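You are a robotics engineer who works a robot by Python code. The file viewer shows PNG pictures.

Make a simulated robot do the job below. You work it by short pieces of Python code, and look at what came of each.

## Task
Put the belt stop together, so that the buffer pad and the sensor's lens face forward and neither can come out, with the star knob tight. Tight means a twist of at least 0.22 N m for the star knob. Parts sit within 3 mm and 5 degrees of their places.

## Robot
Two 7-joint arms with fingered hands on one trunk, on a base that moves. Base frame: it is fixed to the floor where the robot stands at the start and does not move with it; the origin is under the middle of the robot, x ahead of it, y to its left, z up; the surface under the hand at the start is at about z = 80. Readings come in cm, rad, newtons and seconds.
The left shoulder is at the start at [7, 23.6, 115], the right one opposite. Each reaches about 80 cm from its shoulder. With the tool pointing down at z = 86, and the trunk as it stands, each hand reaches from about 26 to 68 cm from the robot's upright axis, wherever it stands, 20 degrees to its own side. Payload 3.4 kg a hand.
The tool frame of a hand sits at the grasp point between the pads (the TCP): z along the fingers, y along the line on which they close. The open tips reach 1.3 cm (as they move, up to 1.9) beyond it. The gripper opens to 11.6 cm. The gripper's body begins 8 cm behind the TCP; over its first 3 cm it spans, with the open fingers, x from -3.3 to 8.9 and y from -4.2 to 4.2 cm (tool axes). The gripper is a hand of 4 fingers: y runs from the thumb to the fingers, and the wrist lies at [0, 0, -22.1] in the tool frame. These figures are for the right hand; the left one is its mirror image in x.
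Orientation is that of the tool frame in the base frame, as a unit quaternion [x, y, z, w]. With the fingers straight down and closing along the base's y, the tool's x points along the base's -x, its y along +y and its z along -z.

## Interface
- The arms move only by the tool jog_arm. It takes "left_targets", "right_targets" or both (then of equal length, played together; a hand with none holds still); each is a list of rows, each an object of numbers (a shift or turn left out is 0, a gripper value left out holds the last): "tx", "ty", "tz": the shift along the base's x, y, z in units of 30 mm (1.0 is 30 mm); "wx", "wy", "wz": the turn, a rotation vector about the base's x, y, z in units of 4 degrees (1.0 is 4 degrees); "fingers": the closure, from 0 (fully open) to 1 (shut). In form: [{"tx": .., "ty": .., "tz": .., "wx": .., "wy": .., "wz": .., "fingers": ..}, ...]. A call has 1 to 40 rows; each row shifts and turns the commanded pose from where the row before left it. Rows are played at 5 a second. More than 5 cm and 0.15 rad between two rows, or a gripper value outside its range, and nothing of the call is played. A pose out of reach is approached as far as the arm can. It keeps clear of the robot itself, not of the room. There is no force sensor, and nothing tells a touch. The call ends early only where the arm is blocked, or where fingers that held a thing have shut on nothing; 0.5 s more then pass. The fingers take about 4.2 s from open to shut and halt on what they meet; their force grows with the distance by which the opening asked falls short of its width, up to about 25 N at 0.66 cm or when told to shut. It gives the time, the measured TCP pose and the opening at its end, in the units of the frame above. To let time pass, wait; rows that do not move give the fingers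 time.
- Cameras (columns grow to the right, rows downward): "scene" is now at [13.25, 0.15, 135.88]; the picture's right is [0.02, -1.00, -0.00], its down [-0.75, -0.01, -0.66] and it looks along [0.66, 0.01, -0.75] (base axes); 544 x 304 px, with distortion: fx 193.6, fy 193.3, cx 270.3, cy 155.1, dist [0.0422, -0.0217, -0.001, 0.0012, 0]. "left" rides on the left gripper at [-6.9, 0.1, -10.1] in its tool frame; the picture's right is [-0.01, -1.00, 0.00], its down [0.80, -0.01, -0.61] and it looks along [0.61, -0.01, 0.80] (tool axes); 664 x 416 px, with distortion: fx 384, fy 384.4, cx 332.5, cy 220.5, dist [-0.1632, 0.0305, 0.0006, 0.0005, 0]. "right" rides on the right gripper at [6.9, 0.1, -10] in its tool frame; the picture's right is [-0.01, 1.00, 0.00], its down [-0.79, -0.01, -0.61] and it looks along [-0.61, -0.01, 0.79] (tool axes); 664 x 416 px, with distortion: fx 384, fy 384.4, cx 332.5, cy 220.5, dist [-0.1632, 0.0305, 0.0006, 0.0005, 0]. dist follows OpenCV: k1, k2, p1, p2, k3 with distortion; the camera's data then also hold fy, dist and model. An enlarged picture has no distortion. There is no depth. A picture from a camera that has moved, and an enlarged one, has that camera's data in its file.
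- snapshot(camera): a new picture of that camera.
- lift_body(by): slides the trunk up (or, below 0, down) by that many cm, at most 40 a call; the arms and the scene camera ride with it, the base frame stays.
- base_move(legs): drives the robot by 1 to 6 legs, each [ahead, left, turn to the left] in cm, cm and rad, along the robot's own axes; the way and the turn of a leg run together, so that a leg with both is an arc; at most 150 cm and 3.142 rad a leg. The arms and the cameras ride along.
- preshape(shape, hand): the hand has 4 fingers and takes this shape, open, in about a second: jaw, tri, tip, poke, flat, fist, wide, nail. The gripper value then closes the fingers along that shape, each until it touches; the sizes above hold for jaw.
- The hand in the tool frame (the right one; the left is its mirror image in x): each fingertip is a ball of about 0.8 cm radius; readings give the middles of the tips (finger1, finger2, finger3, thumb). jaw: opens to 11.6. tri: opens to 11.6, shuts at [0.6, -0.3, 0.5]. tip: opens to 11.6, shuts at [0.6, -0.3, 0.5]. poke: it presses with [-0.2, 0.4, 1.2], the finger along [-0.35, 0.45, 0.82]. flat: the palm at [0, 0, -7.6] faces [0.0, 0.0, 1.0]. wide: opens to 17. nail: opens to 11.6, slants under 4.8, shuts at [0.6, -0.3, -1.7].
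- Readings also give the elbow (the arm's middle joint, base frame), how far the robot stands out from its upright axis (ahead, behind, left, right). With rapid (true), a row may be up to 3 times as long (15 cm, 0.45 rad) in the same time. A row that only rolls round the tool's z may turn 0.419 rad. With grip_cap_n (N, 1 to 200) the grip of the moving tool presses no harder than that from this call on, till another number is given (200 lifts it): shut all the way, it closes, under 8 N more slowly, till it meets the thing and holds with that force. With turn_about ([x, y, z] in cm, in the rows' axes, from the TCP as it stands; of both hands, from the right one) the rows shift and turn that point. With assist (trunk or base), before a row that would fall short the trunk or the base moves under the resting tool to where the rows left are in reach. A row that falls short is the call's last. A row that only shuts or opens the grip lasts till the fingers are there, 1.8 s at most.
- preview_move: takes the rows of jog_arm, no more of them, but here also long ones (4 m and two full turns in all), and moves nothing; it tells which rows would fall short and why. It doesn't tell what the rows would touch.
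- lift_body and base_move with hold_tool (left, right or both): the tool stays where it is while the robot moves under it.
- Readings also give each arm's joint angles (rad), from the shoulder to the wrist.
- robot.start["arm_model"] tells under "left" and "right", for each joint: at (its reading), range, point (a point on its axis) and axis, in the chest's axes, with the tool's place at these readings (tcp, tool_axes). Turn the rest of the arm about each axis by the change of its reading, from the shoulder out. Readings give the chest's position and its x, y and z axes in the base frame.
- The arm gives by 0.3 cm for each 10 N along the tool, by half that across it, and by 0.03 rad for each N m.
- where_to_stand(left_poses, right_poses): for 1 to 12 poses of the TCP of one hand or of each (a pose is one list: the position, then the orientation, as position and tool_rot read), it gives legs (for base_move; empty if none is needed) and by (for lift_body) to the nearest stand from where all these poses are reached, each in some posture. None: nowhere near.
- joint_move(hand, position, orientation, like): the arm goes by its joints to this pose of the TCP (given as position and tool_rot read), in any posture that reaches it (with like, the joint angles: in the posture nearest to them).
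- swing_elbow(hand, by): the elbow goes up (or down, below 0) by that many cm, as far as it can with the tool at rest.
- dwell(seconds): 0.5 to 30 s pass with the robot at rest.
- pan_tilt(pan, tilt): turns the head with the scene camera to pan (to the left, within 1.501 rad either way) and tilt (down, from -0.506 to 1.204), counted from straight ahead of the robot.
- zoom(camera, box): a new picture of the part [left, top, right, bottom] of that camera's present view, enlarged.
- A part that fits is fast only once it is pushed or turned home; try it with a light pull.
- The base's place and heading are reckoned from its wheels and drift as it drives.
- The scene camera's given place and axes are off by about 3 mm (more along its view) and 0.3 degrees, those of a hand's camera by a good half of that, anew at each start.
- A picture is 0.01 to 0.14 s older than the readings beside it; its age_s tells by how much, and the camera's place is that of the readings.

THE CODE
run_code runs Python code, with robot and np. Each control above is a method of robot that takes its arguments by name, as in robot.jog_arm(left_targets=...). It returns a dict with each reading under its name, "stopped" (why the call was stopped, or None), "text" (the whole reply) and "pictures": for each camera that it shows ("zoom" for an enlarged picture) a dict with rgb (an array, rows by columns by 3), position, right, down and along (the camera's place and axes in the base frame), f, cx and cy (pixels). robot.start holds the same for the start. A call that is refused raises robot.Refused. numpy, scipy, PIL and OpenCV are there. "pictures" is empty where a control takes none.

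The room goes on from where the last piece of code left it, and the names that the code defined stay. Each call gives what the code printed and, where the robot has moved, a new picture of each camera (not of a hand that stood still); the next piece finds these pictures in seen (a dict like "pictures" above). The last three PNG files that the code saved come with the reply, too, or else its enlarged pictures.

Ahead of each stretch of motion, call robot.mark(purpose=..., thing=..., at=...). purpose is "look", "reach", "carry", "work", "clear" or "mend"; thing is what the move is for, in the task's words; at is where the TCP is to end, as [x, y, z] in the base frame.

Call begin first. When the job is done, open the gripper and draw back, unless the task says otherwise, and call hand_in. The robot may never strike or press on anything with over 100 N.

Request:
begin()

```text
The code runs in /workdir/runs/start0.
t: 0.0
left_position: [47.43, 17.87, 116.16]
left_tool_rot: [0.0, 1.0, 0.0, -0.001]
left_grip_width: 11.6
left_shape: jaw
left_fingertips: [[-1.94, 6.55, 0.51], [1.87, 6.66, 0.48], [1.9, -6.61, 0.45], [-1.9, -6.61, 0.46]]
left_joint angles: [1.977, 0.641, -1.393, 1.461, -1.267, 2.011, -0.651]
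left_elbow: [28.38, 37.67, 124.64]
right_position: [53.91, -21.49, 108.51]
right_tool_rot: [-0.001, 1.0, 0.0, 0.0]
right_grip_width: 11.56
right_shape: jaw
right_fingertips: [[1.87, 6.56, 0.52], [-1.86, 6.63, 0.54], [-1.93, -6.54, 0.51], [1.9, -6.61, 0.52]]
right_joint angles: [1.649, 0.616, -1.175, 1.319, -1.621, 2.012, 2.276]
right_elbow: [30.77, -36.97, 118.19]
trunk travel left (down, up): [-65.7, 28.3]
robot x, y, heading: [-0.28, 0.0, 0.0]
stands out: [58.9, 26.3, 44.7, 44.7]
chest position: [0.36, -0.09, 114.97]
chest axes: [[1.0, 0.0, -0.0032], [0.0, 1.0, 0.0001], [0.0032, -0.0001, 1.0]]
head pan, tilt: [0.019, 0.85]
at 0 s; pictures: scene, right, left
```

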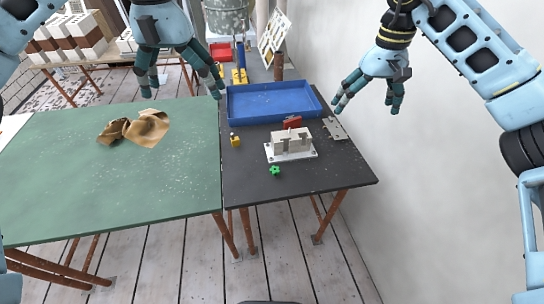

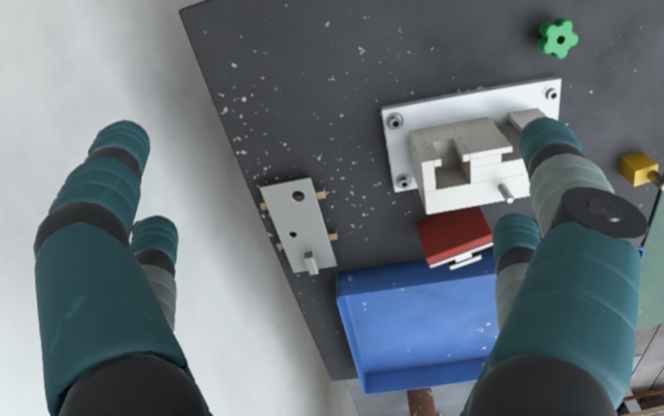

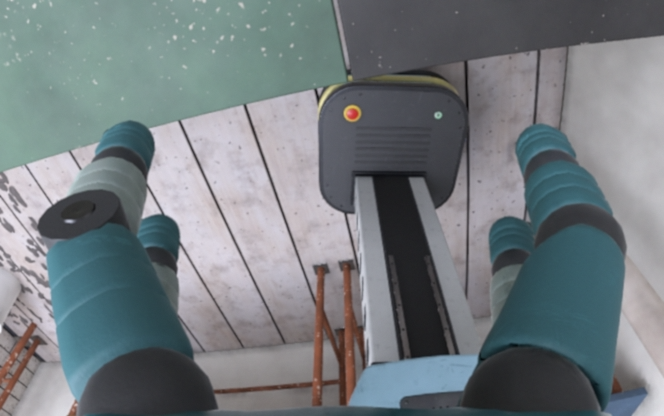

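```python
from PIL import Image
import cv2
print(robot.start.keys())
for k,p in robot.start['pictures'].items():
    print(k,{a:b for a,b in p.items() if a!='rgb'})
print(robot.start['arm_model'])
z=robot.zoom(camera='scene',box=[220,95,355,185])
print(z['text'])
p=z['pictures']['zoom']; print(p['rgb'].shape,{a:b for a,b in p.items() if a!='rgb'})
z2=robot.zoom(camera='right',box=[380,70,580,280])
z3=robot.zoom(camera='right',box=[240,165,360,285])
```

```text
dict_keys(['stopped', 'text', 't', 'left_position', 'left_tool_rot', 'left_grip_width', 'left_shape', 'left_fingertips', 'left_joint angles', 'left_elbow', 'right_position', 'right_tool_rot', 'right_grip_width', 'right_shape', 'right_fingertips', 'right_joint angles', 'right_elbow', 'trunk travel left (down, up)', 'robot x, y, heading', 'stands out', 'chest position', 'chest axes', 'head pan, tilt', 'pictures', 'arm_model'])
scene {'position': array([ 13.25,   0.15, 135.88]), 'right': array([ 1.950e-02, -9.998e-01, -1.000e-04]), 'down': array([-0.7536, -0.0146, -0.6571]), 'along': array([ 0.657 ,  0.0129, -0.7538]), 'f': 193.6, 'cx': 270.3, 'cy': 155.1, 'fy': 193.3, 'dist': array([ 0.0422, -0.0217, -0.001 ,  0.0012,  0.    ]), 'model': 'radial', 'age_s': 0.082}
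right {'position': array([ 47.05, -21.56, 118.62]), 'right': array([0.008 , 1.    , 0.0016]), 'down': array([ 0.7958, -0.0075,  0.6056]), 'along': array([ 0.6055, -0.0036, -0.7958]), 'f': 384.0, 'cx': 332.5, 'cy': 220.5, 'fy': 384.4, 'dist': array([-0.1632,  0.0305,  0.0006,  0.0005,  0.    ]), 'model': 'radial', 'age_s': 0.108}
left {'position': array([ 54.46,  17.71, 126.13]), 'right': array([ 9.2e-03, -1.0e+00,  3.0e-04]), 'down': array([-0.7938, -0.0071,  0.608 ]), 'along': array([-0.608 , -0.0058, -0.7938]), 'f': 384.0, 'cx': 332.5, 'cy': 220.5, 'fy': 384.4, 'dist': array([-0.1632,  0.0305,  0.0006,  0.0005,  0.    ]), 'model': 'radial', 'age_s': 0.085}
{'left': {'at': [1.97676, 0.64019, -1.39242, 1.46102, -1.26746, 2.01097, -0.65153], 'range': [[-1.15192, 2.96706], [-0.40143, 2.56563], [-2.56563, 2.56563], [0.03491, 2.51327], [-2.86234, 2.86234], [-2.00713, 2.00713], [-3.00197, 3.00197]], 'point': [[6.63, 16.93, 0.03], [6.63, 23.62, 0.03], [12.66, 28.52, 2.65], [28.1, 37.69, 9.89], [35.35, 32.66, 14.84], [46.63, 17.81, 23.7], [46.66, 17.81, 18.2]], 'axis': [[0.0, -1.0, 0.0001], [-0.3978, 0.0001, 0.9175], [-0.7358, -0.5973, -0.319], [0.4887, -0.1423, -0.8608], [-0.5465, 0.7192, -0.4292], [0.795, 0.6066, 0.0041], [-0.0052, 0.0002, 1.0]], 'slides': [False, False, False, False, False, False, False], 'tcp': [46.75, 17.81, 1.56], 'tool_axes': [[-1.0, -0.0002, -0.0052], [-0.0002, 1.0, -0.0002], [0.0052, -0.0002, -1.0]]}, 'right': {'at': [1.64864, 0.61558, -1.17426, 1.31929, -1.62193, 2.01236, 2.27539], 'range': [[-1.15192, 2.96706], [-0.40143, 2.56563], [-2.56563, 2.56563], [0.03491, 2.51327], [-2.86234, 2.86234], [-2.00713, 2.00713], [-3.00197, 3.00197]], 'point': [[6.63, -16.91, 0.03], [6.63, -23.6, 0.03], [13.3, -28.34, 0.58], [30.32, -37.23, 3.07], [38.89, -33.68, 7.13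], [53.05, -21.6, 16.03], [53.08, -21.6, 10.53]], 'axis': [[0.0, -1.0, 0.0001], [0.081, -0.0001, -0.9967], [0.8138, -0.5774, 0.0662], [-0.297, -0.3152, 0.9014], [0.6864, 0.5857, 0.431], [-0.6478, 0.7618, -0.0037], [0.0055, -0.0002, -1.0]], 'slides': [False, False, False, False, False, False, False], 'tcp': [53.17, -21.6, -6.11], 'tool_axes': [[-1.0, -0.0001, -0.0055], [-0.0001, 1.0, -0.0002], [0.0055, -0.0002, -1.0]]}}
3.42 times; it has an f, cx and cy of its own
(307, 544, 3) {'position': array([ 13.25,   0.15, 135.88]), 'right': array([ 1.950e-02, -9.998e-01, -1.000e-04]), 'down': array([-0.7536, -0.0146, -0.6571]), 'along': array([ 0.657 ,  0.0129, -0.7538]), 'f': 662.6, 'cx': 214.1, 'cy': 204.8, 'age_s': 0.082}
at 0 s; pictures: 002_zoom.png, 003_zoom.png, 004_zoom.png
```

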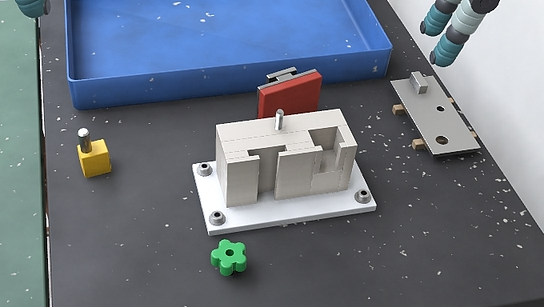

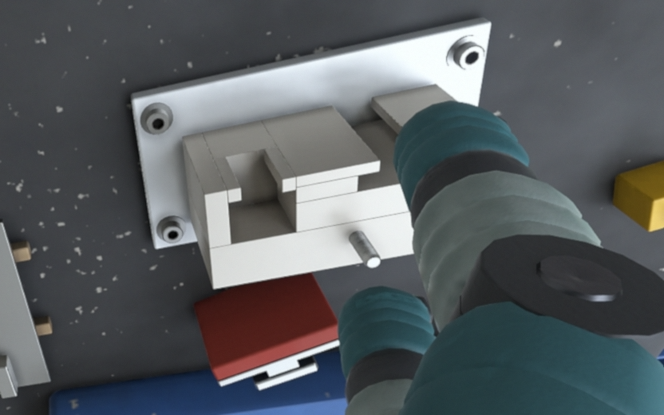

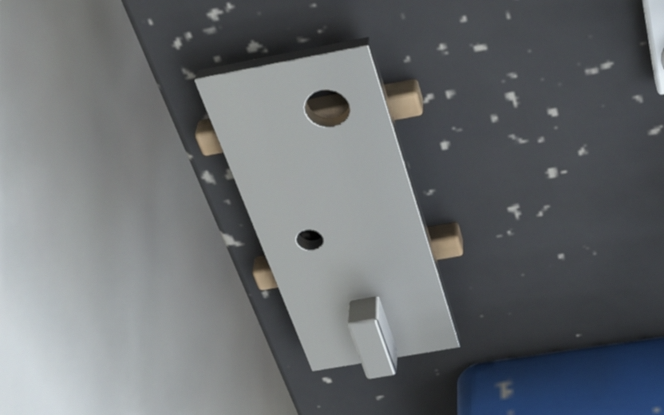

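```python
Z={}
def zoom(cam,box,name=None):
    r=robot.zoom(camera=cam,box=box); p=r['pictures']['zoom']
    if name: Z[name]=p
    print(name,r['text'],p['rgb'].shape,p['f'],p['cx'],p['cy'])
    return p
def save(p,fn,s=2):
    im=p['rgb'] if isinstance(p,dict) else p
    Image.fromarray(im).resize((im.shape[1]*s,im.shape[0]*s),Image.LANCZOS).save(fn)
Z['s_all']=z['pictures']['zoom'];Z['r_house']=z2['pictures']['zoom'];Z['r_cover']=z3['pictures']['zoom']
save(zoom('scene',[258,112,322,168],'s_house'),'a.png')
save(zoom('scene',[215,125,255,152],'s_sensor'),'b.png')
save(zoom('scene',[310,112,360,146],'s_cover'),'c.png')
```

```text
s_house 5.49 times; it has an f, cx and cy of its own (307, 544, 3) 1063.5 164.1 236.3
s_sensor 11.38 times; it has an f, cx and cy of its own (307, 544, 3) 2203.0 672.9 342.0
s_cover 9.06 times; it has an f, cx and cy of its own (307, 544, 3) 1753.3 -309.5 388.9
at 0 s; pictures: a.png, b.png, c.png
```

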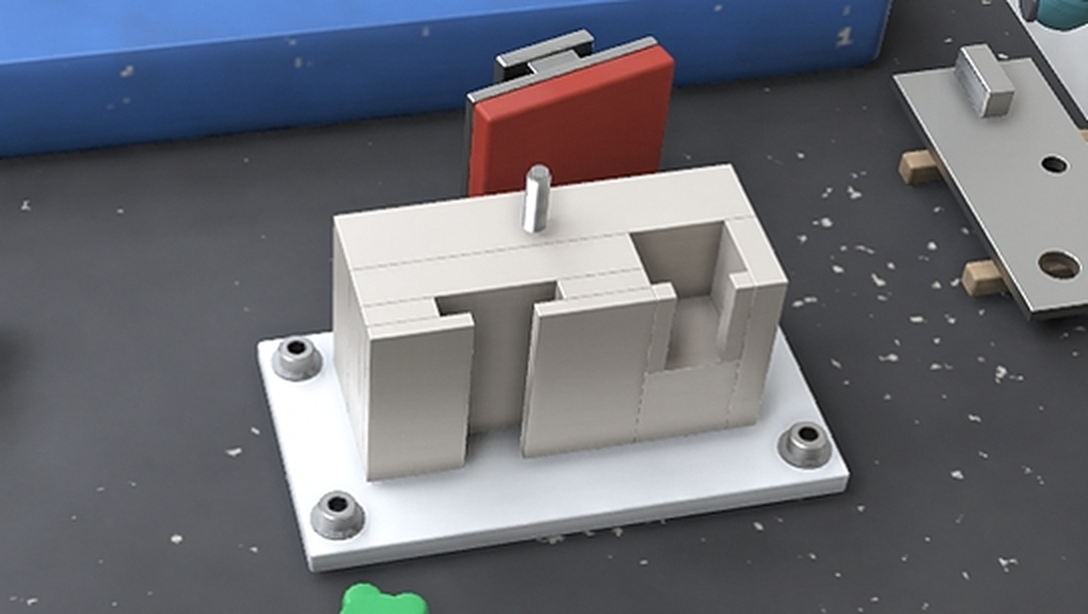

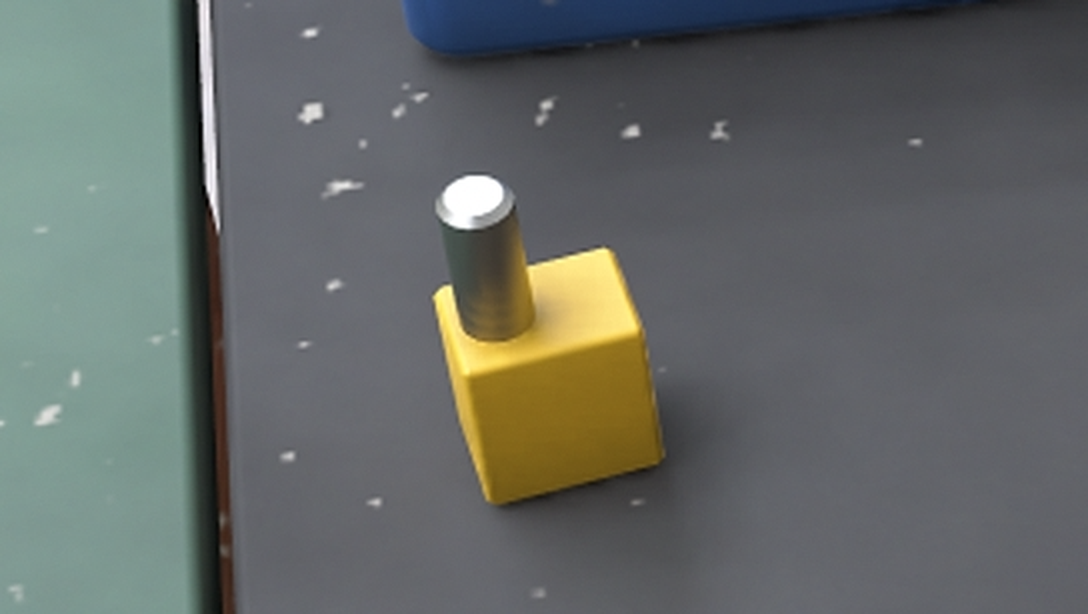

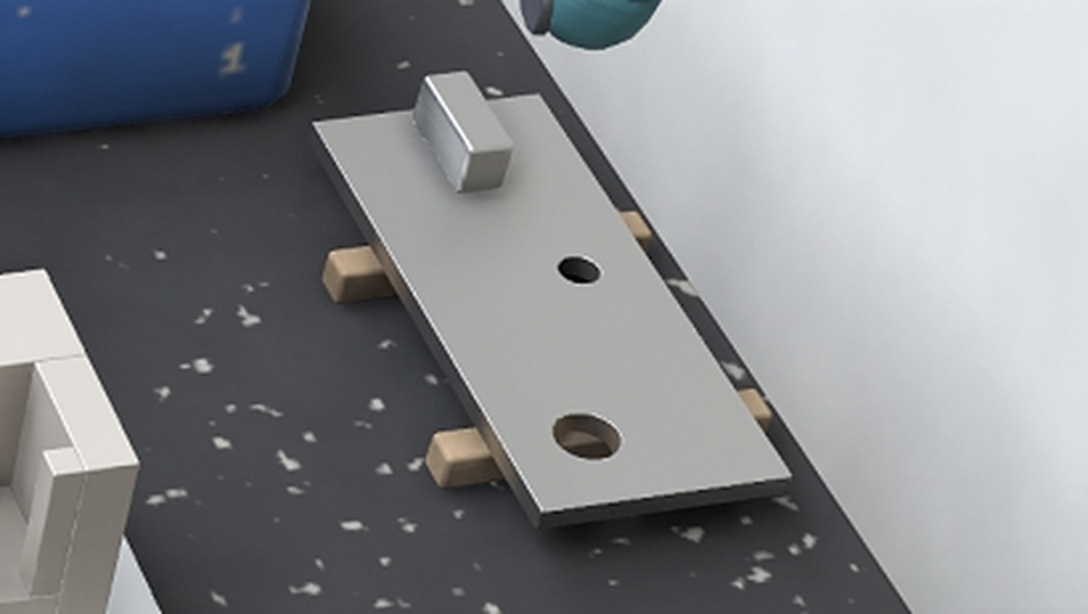

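```python
save(zoom('right',[600,135,664,200],'r_sensor'),'a.png')
save(zoom('right',[520,10,600,65],'r_knob'),'b.png')
save(zoom('right',[405,195,505,280],'r_pad'),'c.png')
```

```text
r_sensor 5.39 times; it has an f, cx and cy of its own (415, 664, 3) 2070.1 -1492.0 536.1
r_knob 5.36 times; it has an f, cx and cy of its own (415, 664, 3) 2058.7 -1039.4 1310.0
r_pad 4.71 times; it has an f, cx and cy of its own (415, 664, 3) 1809.4 -262.0 124.3
at 0 s; pictures: a.png, b.png, c.png
```

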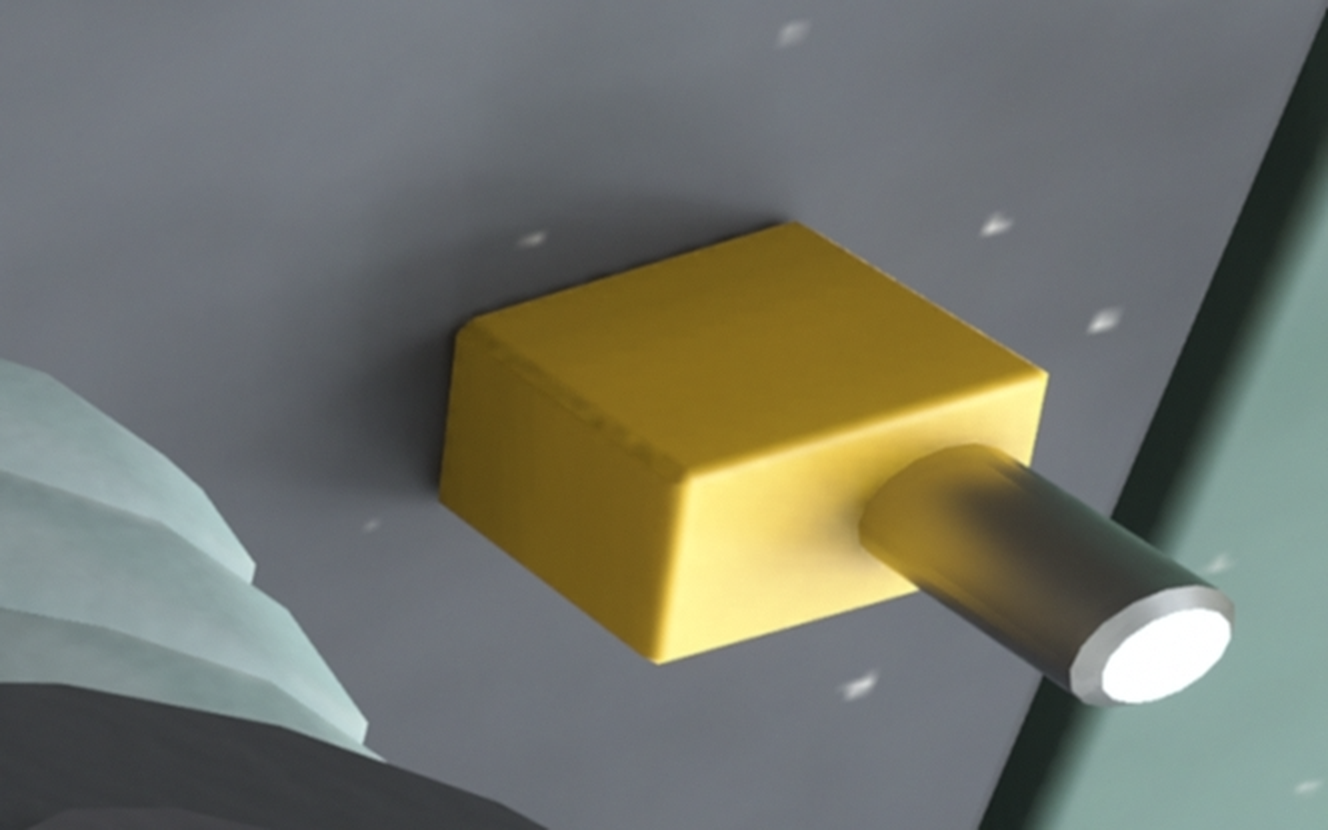

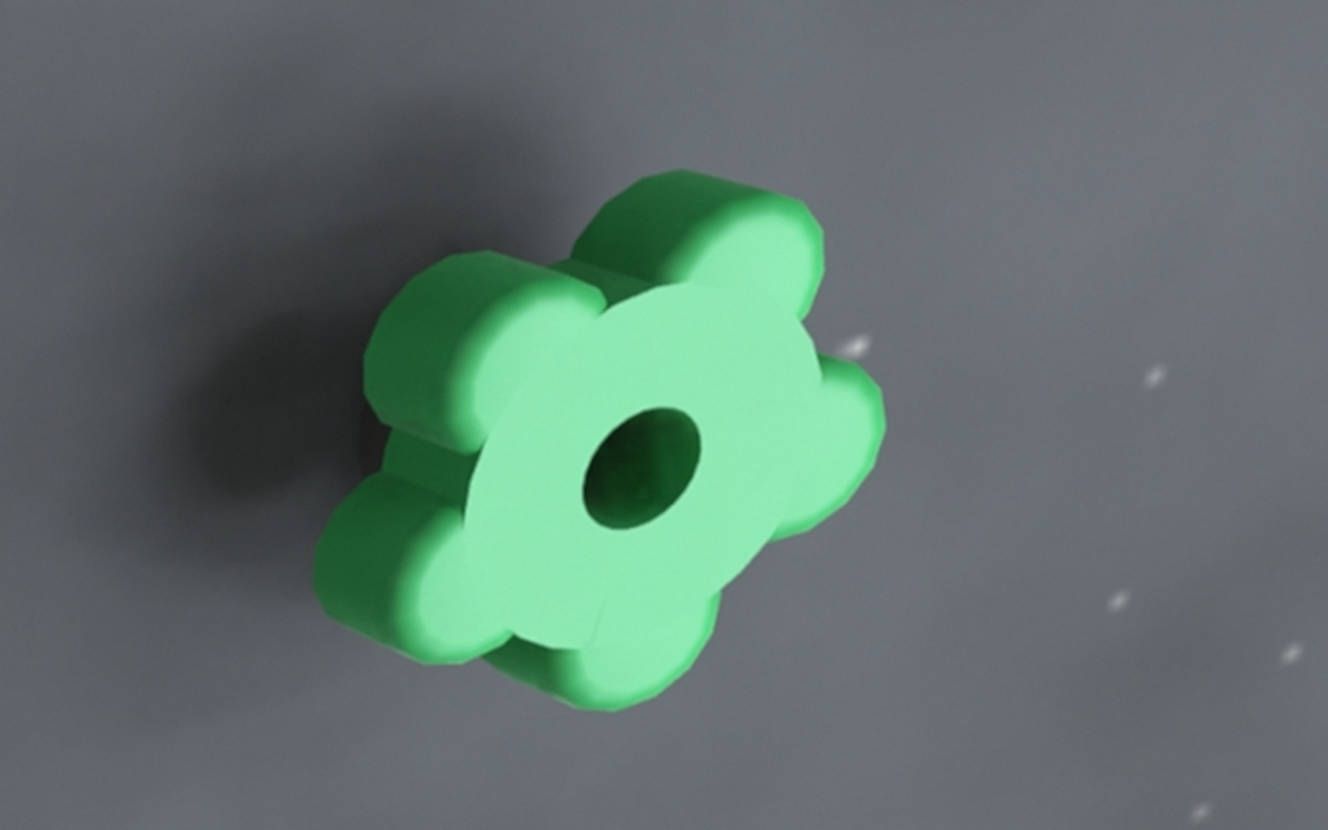

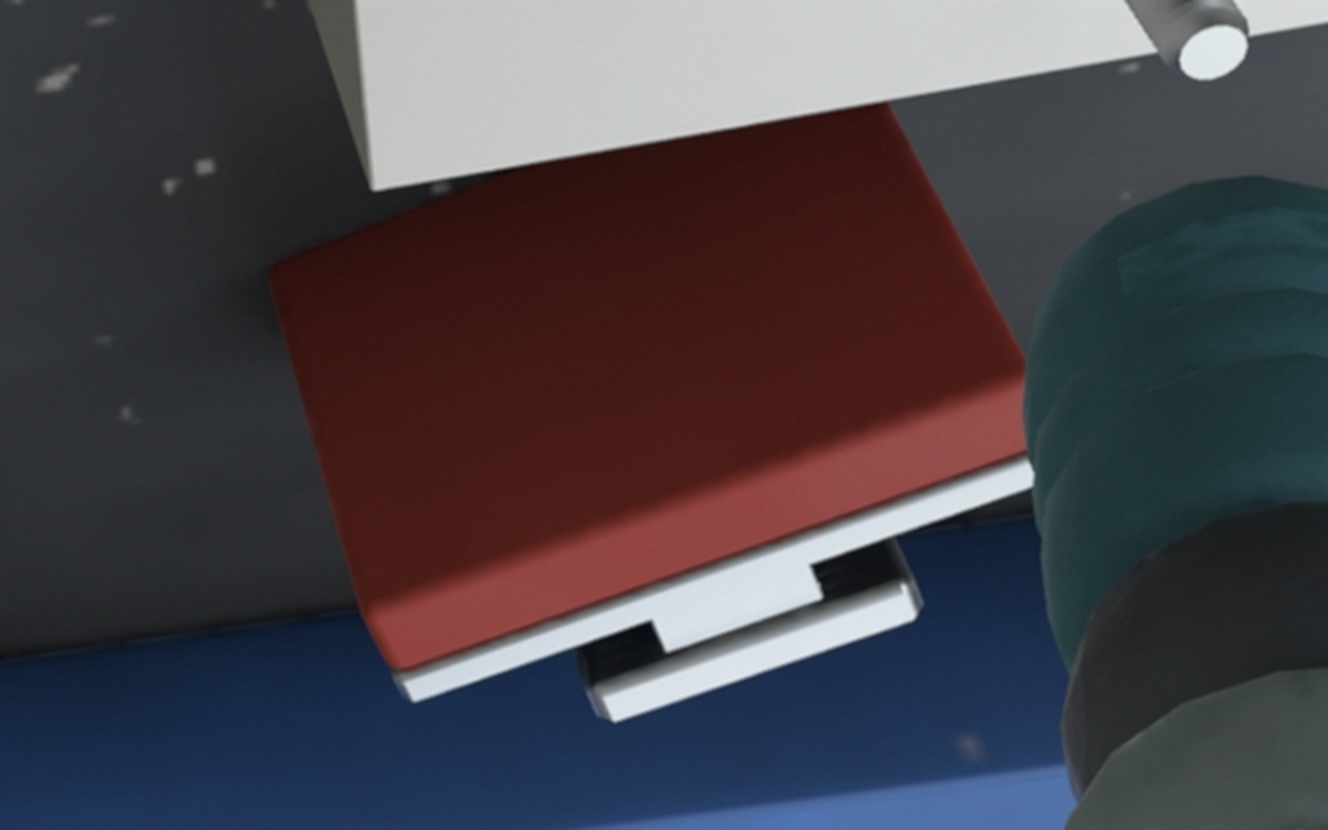

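```python
save(zoom('scene',[255,158,295,182],'s_knob'),'a.png')
save(zoom('scene',[272,108,312,134],'s_pad'),'b.png')
save(zoom('right',[400,105,540,220],'r_house2'),'c.png')
```

```text
s_knob 12.79 times; it has an f, cx and cy of its own (307, 544, 3) 2476.3 211.9 -37.1
s_pad 11.80 times; it has an f, cx and cy of its own (307, 544, 3) 2284.6 16.9 555.3
r_house2 3.37 times; it has an f, cx and cy of its own (415, 664, 3) 1295.4 -156.7 416.7
at 0 s; pictures: a.png, b.png, c.png
```

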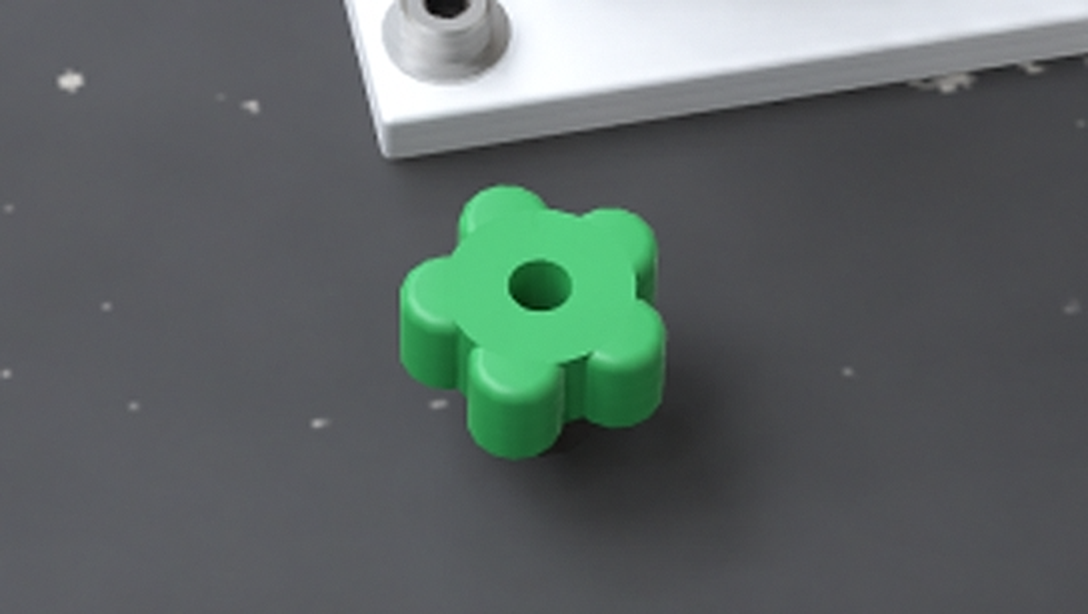

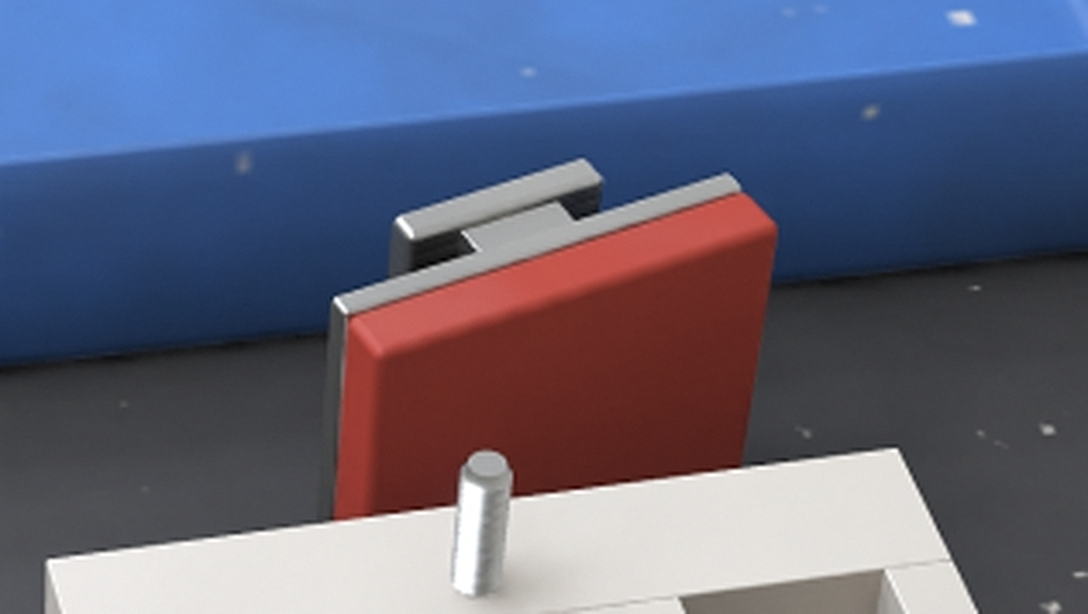

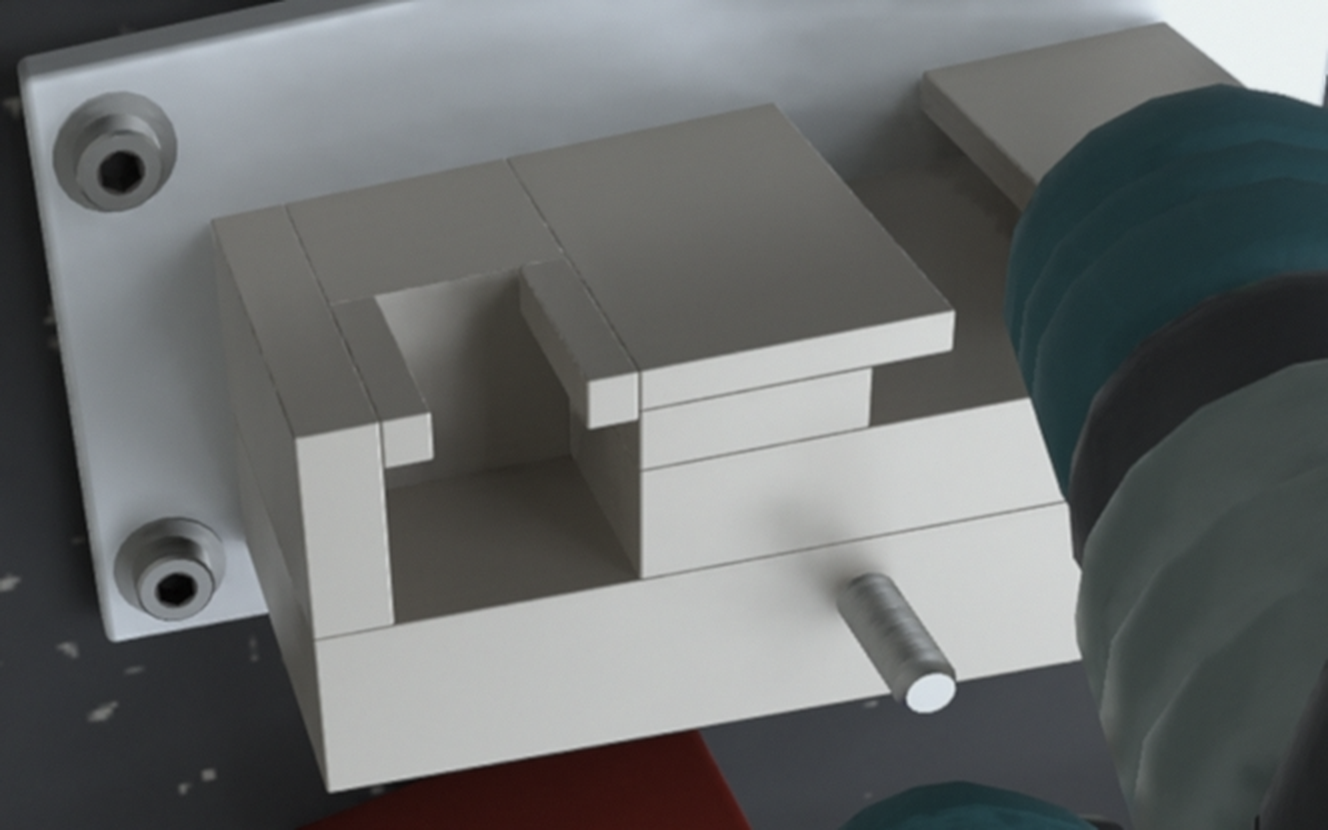

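```python
from scipy.spatial.transform import Rotation as Rot
from scipy.optimize import least_squares
np.set_printoptions(precision=3,suppress=True,linewidth=160)
def ray(p,uv,s=2):
    u=(uv[0]+0.5)/s-0.5; v=(uv[1]+0.5)/s-0.5
    if 'dist' in p and p['dist'] is not None:
        K=np.array([[p['f'],0,p['cx']],[0,p.get('fy',p['f']),p['cy']],[0,0,1.]])
        x,y=cv2.undistortPoints(np.array([[[u,v]]],float),K,np.array(p['dist']))[0,0]
    else:
        x=(u-p['cx'])/p['f']; y=(v-p['cy'])/p['f']
    d=p['along']+x*p['right']+y*p['down']
    return np.array(p['position'],float),d/np.linalg.norm(d)
def proj(p,X,s=2):
    X=np.atleast_2d(X)-p['position']
    c=np.stack([X@p['right'],X@p['down'],X@p['along']],1)
    x=c[:,0]/c[:,2]; y=c[:,1]/c[:,2]
    if 'dist' in p and p['dist'] is not None:
        k1,k2,p1,p2,k3=p['dist']; r2=x*x+y*y; k=1+k1*r2+k2*r2*r2+k3*r2**3
        x,y=x*k+2*p1*x*y+p2*(r2+2*x*x), y*k+p1*(r2+2*y*y)+2*p2*x*y
    u=p['f']*x+p['cx']; v=p.get('fy',p['f'])*y+p['cy']
    return np.stack([(u+0.5)*s-0.5,(v+0.5)*s-0.5],1)
def tri(*obs):
    A=np.zeros((3,3));b=np.zeros(3);R=[]
    for o in obs:
        c,d=ray(Z[o[0]] if isinstance(o[0],str) else o[0],*o[1:]); M=np.eye(3)-np.outer(d,d);A+=M;b+=M@c;R.append((M,c))
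    X=np.linalg.solve(A,b)
    return X,round(float(sum(np.linalg.norm(M@(X-c)) for M,c in R)),3)
def onz(n,uv,zz,s=2):
    c,d=ray(Z[n] if isinstance(n,str) else n,uv,s); return c+d*(zz-c[2])/d[2]
pairs={
'TFR':(('s_house',(787,282)),('r_house2',(297,438))),
'TBR':(('s_house',(731,164)),('r_house2',(329,792))),
'BFR':(('s_house',(755,424)),('r_house2',(213,221))),
'BFL':(('s_house',(367,481)),('r_house2',(1165,22))),
'lipRT':(('s_house',(539,315)),('r_house2',(953,311))),
'lipRB':(('s_house',(524,457)),('r_house2',(773,103))),
'lipLB':(('s_house',(464,465)),('r_house2',(925,72))),
'pBL':(('s_house',(630,233)),('r_house2',(641,578))),
'pBR':(('s_house',(724,221)),('r_house2',(394,624))),
'stud':(('s_pad',(487,464)),('r_house2',(930,692))),
'boltFR':(('s_house',(807,432)),('r_house2',(121,172))),
'boltFL':(('s_house',(338,503)),('r_house',(471,58),1)),
'knob':(('s_knob',(540,285)),('r_knob',(642,468))),
'speck1':(('s_knob',(438,404)),('r_knob',(855,347))),
'speck2':(('s_knob',(319,423)),('r_knob',(855,347))),
'plug':(('s_sensor',(475,196)),('r_sensor',(1166,655))),
'senTFR':(('s_sensor',(642,330)),('r_sensor',(686,475))),
'senTFL':(('s_sensor',(468,375)),('r_sensor',(1048,373))),
'senTBR':(('s_sensor',(609,247)),('r_sensor',(657,664))),
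'senBFR':(('s_sensor',(665,461)),('r_sensor',(461,323))),
'senBFL':(('s_sensor',(492,507)),('r_sensor',(795,220))),
'speck3':(('s_sensor',(375,502)),('r_sensor',(793,33))),
'speck4':(('s_sensor',(636,502)),('r_sensor',(533,239))),
'padTR':(('s_pad',(729,173)),('r_pad',(413,701))),
'TtopR':(('s_pad',(584,158)),('r_pad',(613,722))),
'TtopL':(('s_pad',(398,216)),('r_pad',(917,617))),
'neckR':(('s_pad',(577,221)),('r_pad',(652,621))),
'neckL':(('s_pad',(478,252)),('r_pad',(811,564))),
'covbig':(('s_cover',(587,436)),('r_cover',(327,108),1)),
'covsmall':(('s_cover',(579,269)),('r_cover',(310,240),1)),
'covNL':(('s_cover',(541,514)),('r_cover',(368,45),1)),
'covNR':(('s_cover',(791,477)),('r_cover',(195,79),1)),
'covFL':(('s_cover',(313,122)),('r_cover',(459,347),1)),
'covFR':(('s_cover',(539,95)),('r_cover',(312,371),1)),
}
for k,v in pairs.items(): print(k,*tri(*v))
```

```text
TFR [ 63.649 -13.643  88.015] 0.315
TBR [ 69.385 -12.424  88.108] 0.364
BFR [ 63.647 -13.637  81.159] 0.286
BFL [60.578 -0.148 81.375] 0.274
lipRT [61.814 -5.529 88.17 ] 0.293
lipRB [61.791 -5.528 81.322] 0.236
lipLB [61.288 -3.456 81.438] 0.241
pBL [65.719 -8.697 88.21 ] 0.35
pBR [ 66.556 -11.904  88.031] 0.342
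stud [66.026 -5.557 90.554] 0.365
boltFR [ 62.576 -15.217  81.894] 0.177
boltFL [58.951  0.81  82.114] 0.267
knob [53.179 -0.517 83.009] 0.31
speck1 [52.228  1.036 82.098] 1.046
speck2 [52.76   2.462 80.354] 0.313
plug [66.8   15.604 86.625] 0.374
senTFR [66.535 13.153 83.816] 0.317
senTFL [65.458 15.95  83.804] 0.376
senTBR [68.64  13.996 83.772] 0.37
senBFR [66.565 13.15  80.611] 0.335
senBFL [65.515 16.037 80.493] 0.332
speck3 [65.249 17.644 79.174] 2.267
speck4 [65.729 13.572 80.44 ] 0.327
padTR [ 77.76  -10.541  87.098] 0.384
TtopR [78.132 -8.063 87.101] 0.384
TtopL [76.431 -4.783 87.112] 0.368
neckR [76.584 -7.855 86.958] 0.413
neckL [75.748 -6.129 86.91 ] 0.388
covbig [ 71.649 -25.804  81.379] 0.279
covsmall [ 77.377 -26.783  81.421] 0.313
covNL [ 69.247 -24.318  81.263] 0.297
covNR [ 70.628 -30.205  81.135] 0.251
covFL [ 82.638 -21.324  81.578] 0.352
covFR [ 84.101 -27.183  81.361] 0.38
at 0 s; pictures: none, as the robot has not moved
```

```python
S0=robot.start['pictures']
save(zoom('scene',[200,170,420,304],'s_floor'),'a.png')
save(zoom('left',[300,20,664,250],'l_floor'),'b.png')
for uv in [(332,225),(380,300)]: print('wall foot',onz(S0['scene'],uv,0,1))
for uv in [(567,52),(563,125)]: print('wall foot L',onz(S0['left'],uv,0,1))
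for uv in [(224,207),(379,180),(222,208),(5,246)]: print('edge',onz(S0['scene'],uv,80.4,1))
for uv in [(237,257),(253,253),(317,240)]: print('leg',onz(S0['scene'],uv,0,1))
for uv in [(320,95),(465,90),(395,75)]: print('base',onz(S0['left'],uv,25,1))
r=robot.preview_move(right_targets=[dict(tx=0,ty=2,tz=-6,wz=3)])
print(r)
```

```text
s_floor 2.33 times; it has an f, cx and cy of its own (307, 544, 3) 450.2 182.6 -34.3
l_floor 1.50 times; it has an f, cx and cy of its own (415, 664, 3) 575.1 56.7 364.5
wall foot [ 67.183 -42.142   0.   ]
wall foot [ 25.701 -60.496   0.   ]
wall foot L [ 29.529 -60.946   0.   ]
wall foot L [  3.144 -68.085   0.   ]
edge [40.15 14.91 80.4 ]
edge [ 51.113 -35.816  80.4  ]
edge [39.813 15.461 80.4  ]
edge [27.179 72.798 80.4  ]
leg [45.43  21.948  0.   ]
leg [47.914 11.993  0.   ]
leg [ 56.803 -30.19    0.   ]
base [19.507 20.733 25.   ]
base [ 21.978 -18.625  25.   ]
base [25.317  0.981 25.   ]
{'stopped': None, 'text': 'every row is in reach\nright fingertips at the last pose, as now bent (base frame): [[50.5, -9.6, 90.1], [54.2, -8.8, 90.1], [57.0, -21.7, 90.1], [53.3, -22.5, 90.1]]', 'every row is in reach': '', 'right fingertips at the last pose, as now bent (base frame)': [[50.5, -9.6, 90.1], [54.2, -8.8, 90.1], [57.0, -21.7, 90.1], [53.3, -22.5, 90.1]], 'pictures': {}}
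at 0 s; pictures: scene, a.png, b.png
```

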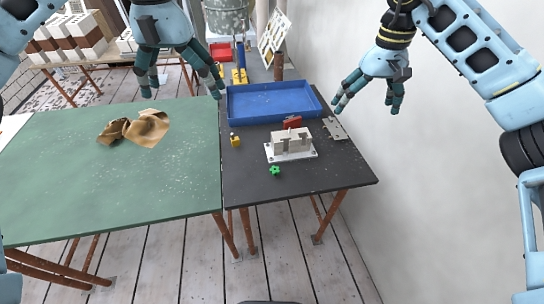

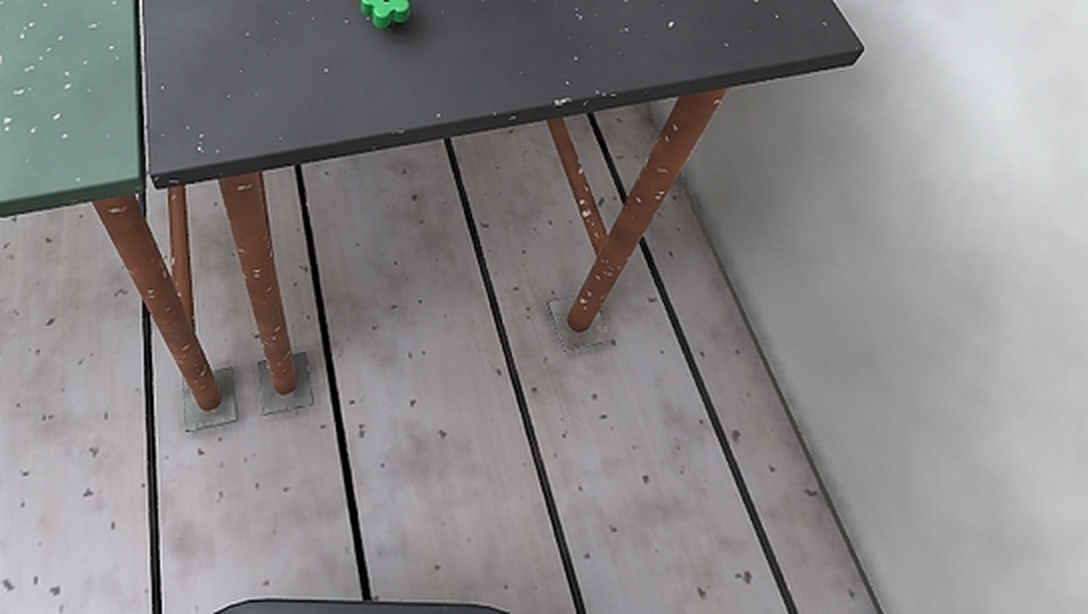

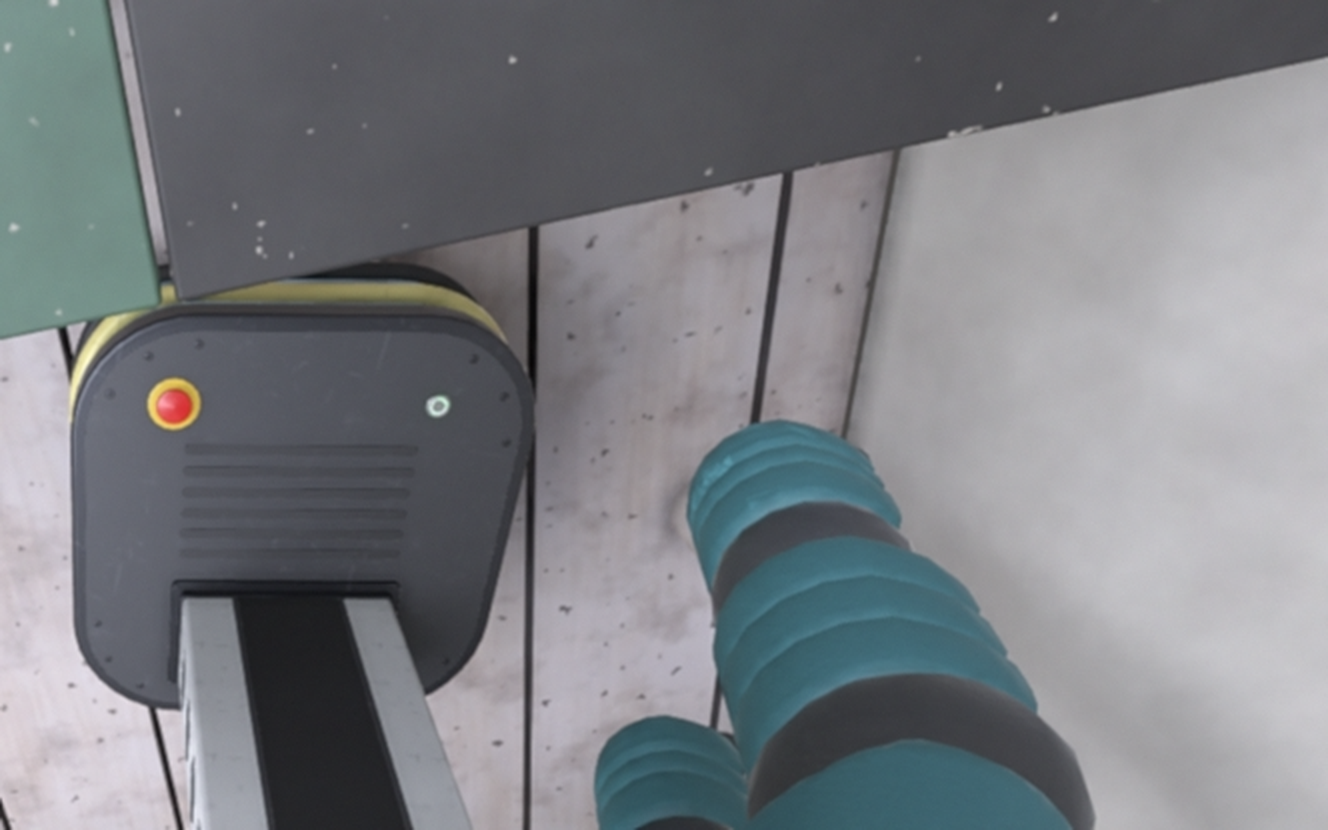

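```python
TH=np.radians(12.7)
def uv_(X): 
    return np.array([X[0]*np.cos(TH)+X[1]*np.sin(TH),-X[0]*np.sin(TH)+X[1]*np.cos(TH),X[2]])
def xy_(U):
    return np.array([U[0]*np.cos(TH)-U[1]*np.sin(TH),U[0]*np.sin(TH)+U[1]*np.cos(TH),U[2]])
for n,uv in [('wall',(682,182)),('wall',(878,610)),('foot',(189,432)),('foot',(313,405)),('foot',(570,351))]: print(n,uv_(onz('s_floor',uv,0)))
for uv in [(897,152),(846,436)]: print(uv_(onz('l_floor',uv,0)))
print('base front',tri(('s_floor',(365,601)),('l_floor',(305,315))), onz('l_floor',(380,265),5))
save(zoom('scene',[320,30,430,125]),'a.png')
save(zoom('scene',[115,0,240,110]),'b.png')
def qpsi(psi):
    return (Rot.from_euler('z',psi,degrees=True)*Rot.from_quat([0,1,0,0]))
rp=[[76,-7.2,86]+list(qpsi(207).as_quat()),[60.5,-4.7,95]+list(qpsi(193).as_quat()),[82,-24.5,82.7]+list(qpsi(13).as_quat()),[64,-1.3,93]+list(qpsi(103).as_quat()),[53.2,-0.5,82.5]+list(qpsi(200).as_quat())]
lp=[[66.8,15.6,86]+list(qpsi(20).as_quat()),[65,-11.3,93]+list(qpsi(193).as_quat())]
print(robot.where_to_stand(right_poses=rp)['text'])
try: print(robot.where_to_stand(right_poses=rp,left_poses=lp)['text'])
except Exception as e: print(e)
```

```text
wall [ 66.381 -65.736   0.   ]
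wall [ 10.07  -65.355   0.   ]
foot [46.124 14.784  0.   ]
foot [46.037 -2.142  0.   ]
foot [ 45.596 -39.138   0.   ]
[ 17.033 -66.055   0.   ]
[-13.521 -66.082   0.   ]
base front (array([22.001,  0.471, 23.436]), 0.141) [21.207 -9.597  5.   ]
None 3.28 times; it has an f, cx and cy of its own (307, 544, 3) 634.2 -63.9 403.3
None 2.84 times; it has an f, cx and cy of its own (307, 544, 3) 550.7 531.8 433.0
legs: [[22.5, -7.5, 0.0], [0.0, 0.0, 0.262]]
by: -10.0
legs: [[30.0, -15.0, 0.0], [0.0, 0.0, 0.262]]
by: 0.0
at 0 s; pictures: scene, a.png, b.png
```

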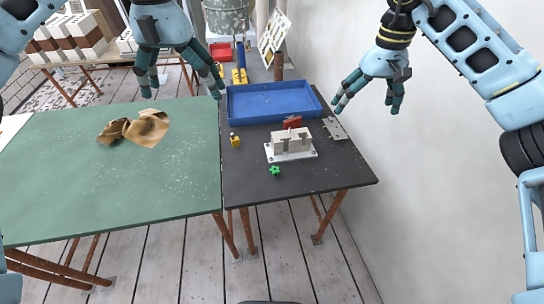

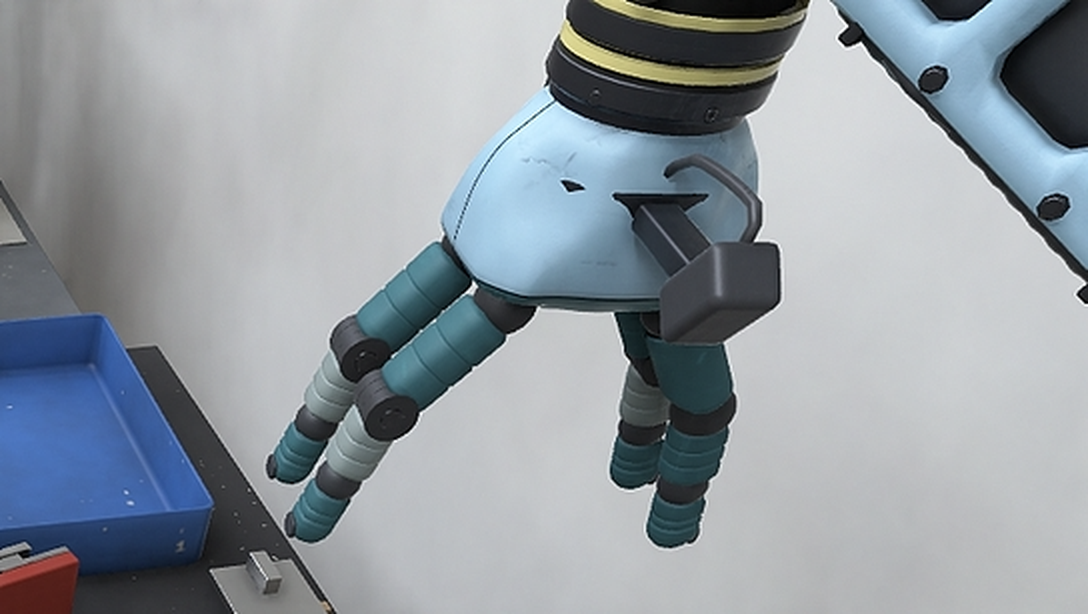

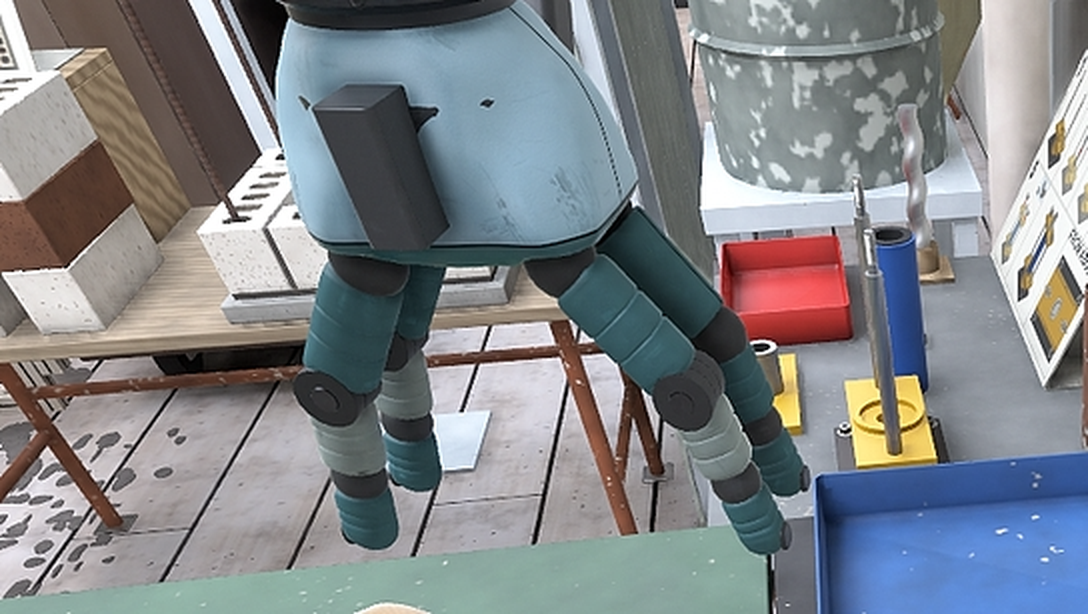

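```python
save(zoom('scene',[245,0,305,80]),'a.png')
robot.mark(purpose='reach',thing='buffer pad',at=[76,-7.2,86])
tgt=xy_([18,-12,0])[:2]-np.array([-0.28,0]); th=0.22
c,s=np.cos(-th/2),np.sin(-th/2)
leg=[float(c*tgt[0]-s*tgt[1]),float(s*tgt[0]+c*tgt[1]),th]
print(leg)
L=robot.base_move(legs=[leg]); print(L['text'])
```

```text
None 3.96 times; it has an f, cx and cy of its own (307, 544, 3) 765.8 253.7 602.1
[19.503318443540817, -9.950363027853099, 0.22]
t: 2.2
left_position: [63.16, 19.73, 116.17]
left_tool_rot: [-0.109, 0.994, 0.0, -0.002]
left_grip_width: 11.6
left_shape: jaw
left_fingertips: [[-1.94, 6.55, 0.51], [1.87, 6.66, 0.48], [1.9, -6.61, 0.45], [-1.9, -6.61, 0.46]]
left_joint angles: [1.976, 0.639, -1.393, 1.459, -1.267, 2.011, -0.653]
left_elbow: [40.44, 35.03, 124.96]
right_position: [77.9, -17.11, 108.31]
right_tool_rot: [-0.109, 0.994, 0.0, -0.001]
right_grip_width: 11.56
right_shape: jaw
right_fingertips: [[1.87, 6.56, 0.52], [-1.86, 6.63, 0.54], [-1.93, -6.54, 0.51], [1.9, -6.61, 0.52]]
right_joint angles: [1.649, 0.613, -1.175, 1.316, -1.623, 2.012, 2.274]
right_elbow: [58.59, -37.54, 117.98]
trunk travel left (down, up): [-65.7, 28.3]
robot x, y, heading: [20.48, -8.05, 0.216]
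stands out: [59.1, 26.3, 44.7, 44.7]
chest position: [21.0, -7.8, 115.01]
chest axes: [[0.9761, 0.2171, -0.0042], [-0.2171, 0.9762, 0.0003], [0.0041, 0.0006, 1.0]]
head pan, tilt: [0.019, 0.85]
at 2 s; pictures: scene, right, left, a.png
```

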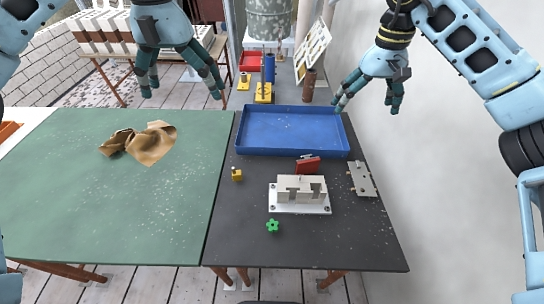

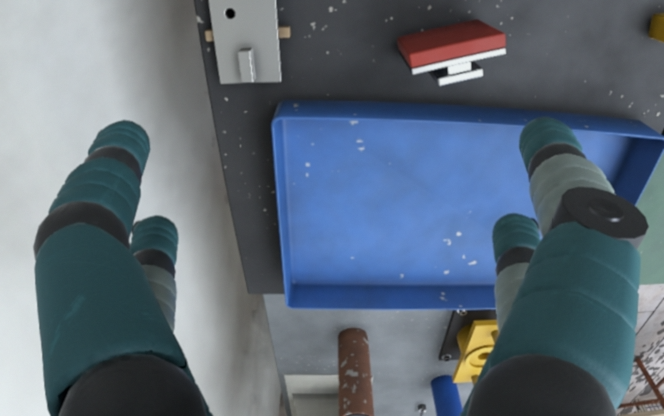

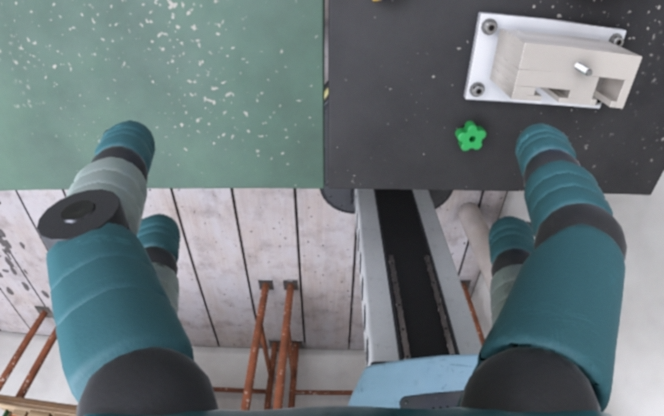

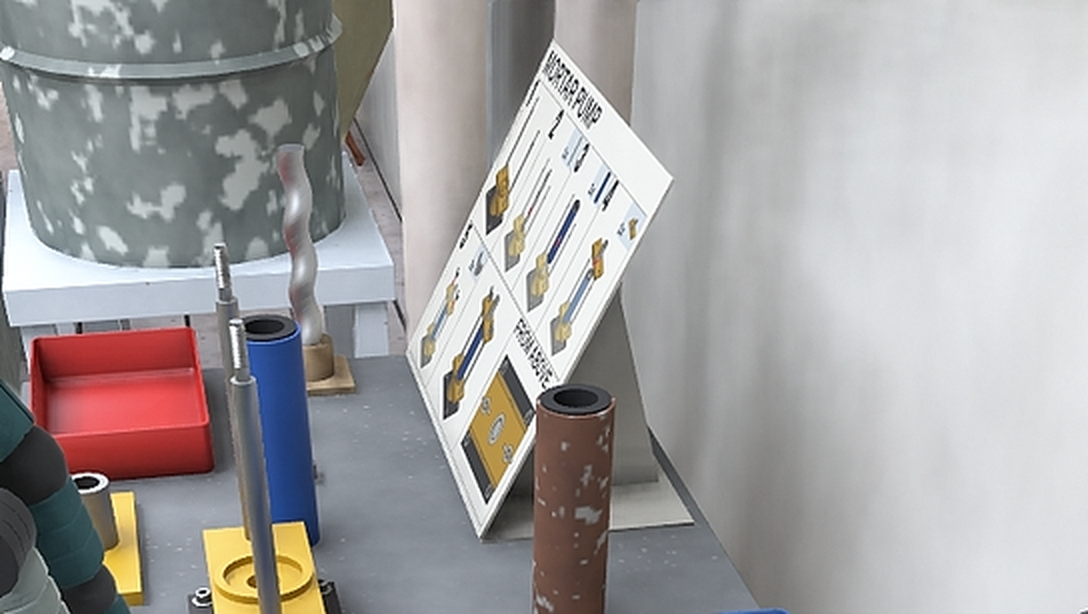

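```python
for k in Z: Z[k]['cam']={'s':'scene','r':'right','l':'left'}[k[0]]; Z[k]['stand']=0
def zoom(cam,box,name=None):
    r=robot.zoom(camera=cam,box=[int(round(b)) for b in box]); p=dict(r['pictures']['zoom']); p['cam']=cam; p['stand']=1
    p['L']={k:v for k,v in L.items() if k!='pictures'}
    if name: Z[name]=p
    return p
save(zoom('scene',[262,165,340,218],'s1_house'),'a.png')
save(zoom('left',[455,5,650,120],'l1_house'),'b.png')
save(zoom('right',[390,12,515,92],'r1_pad'),'c.png')
```

```text
at 2 s; pictures: a.png, b.png, c.png
```

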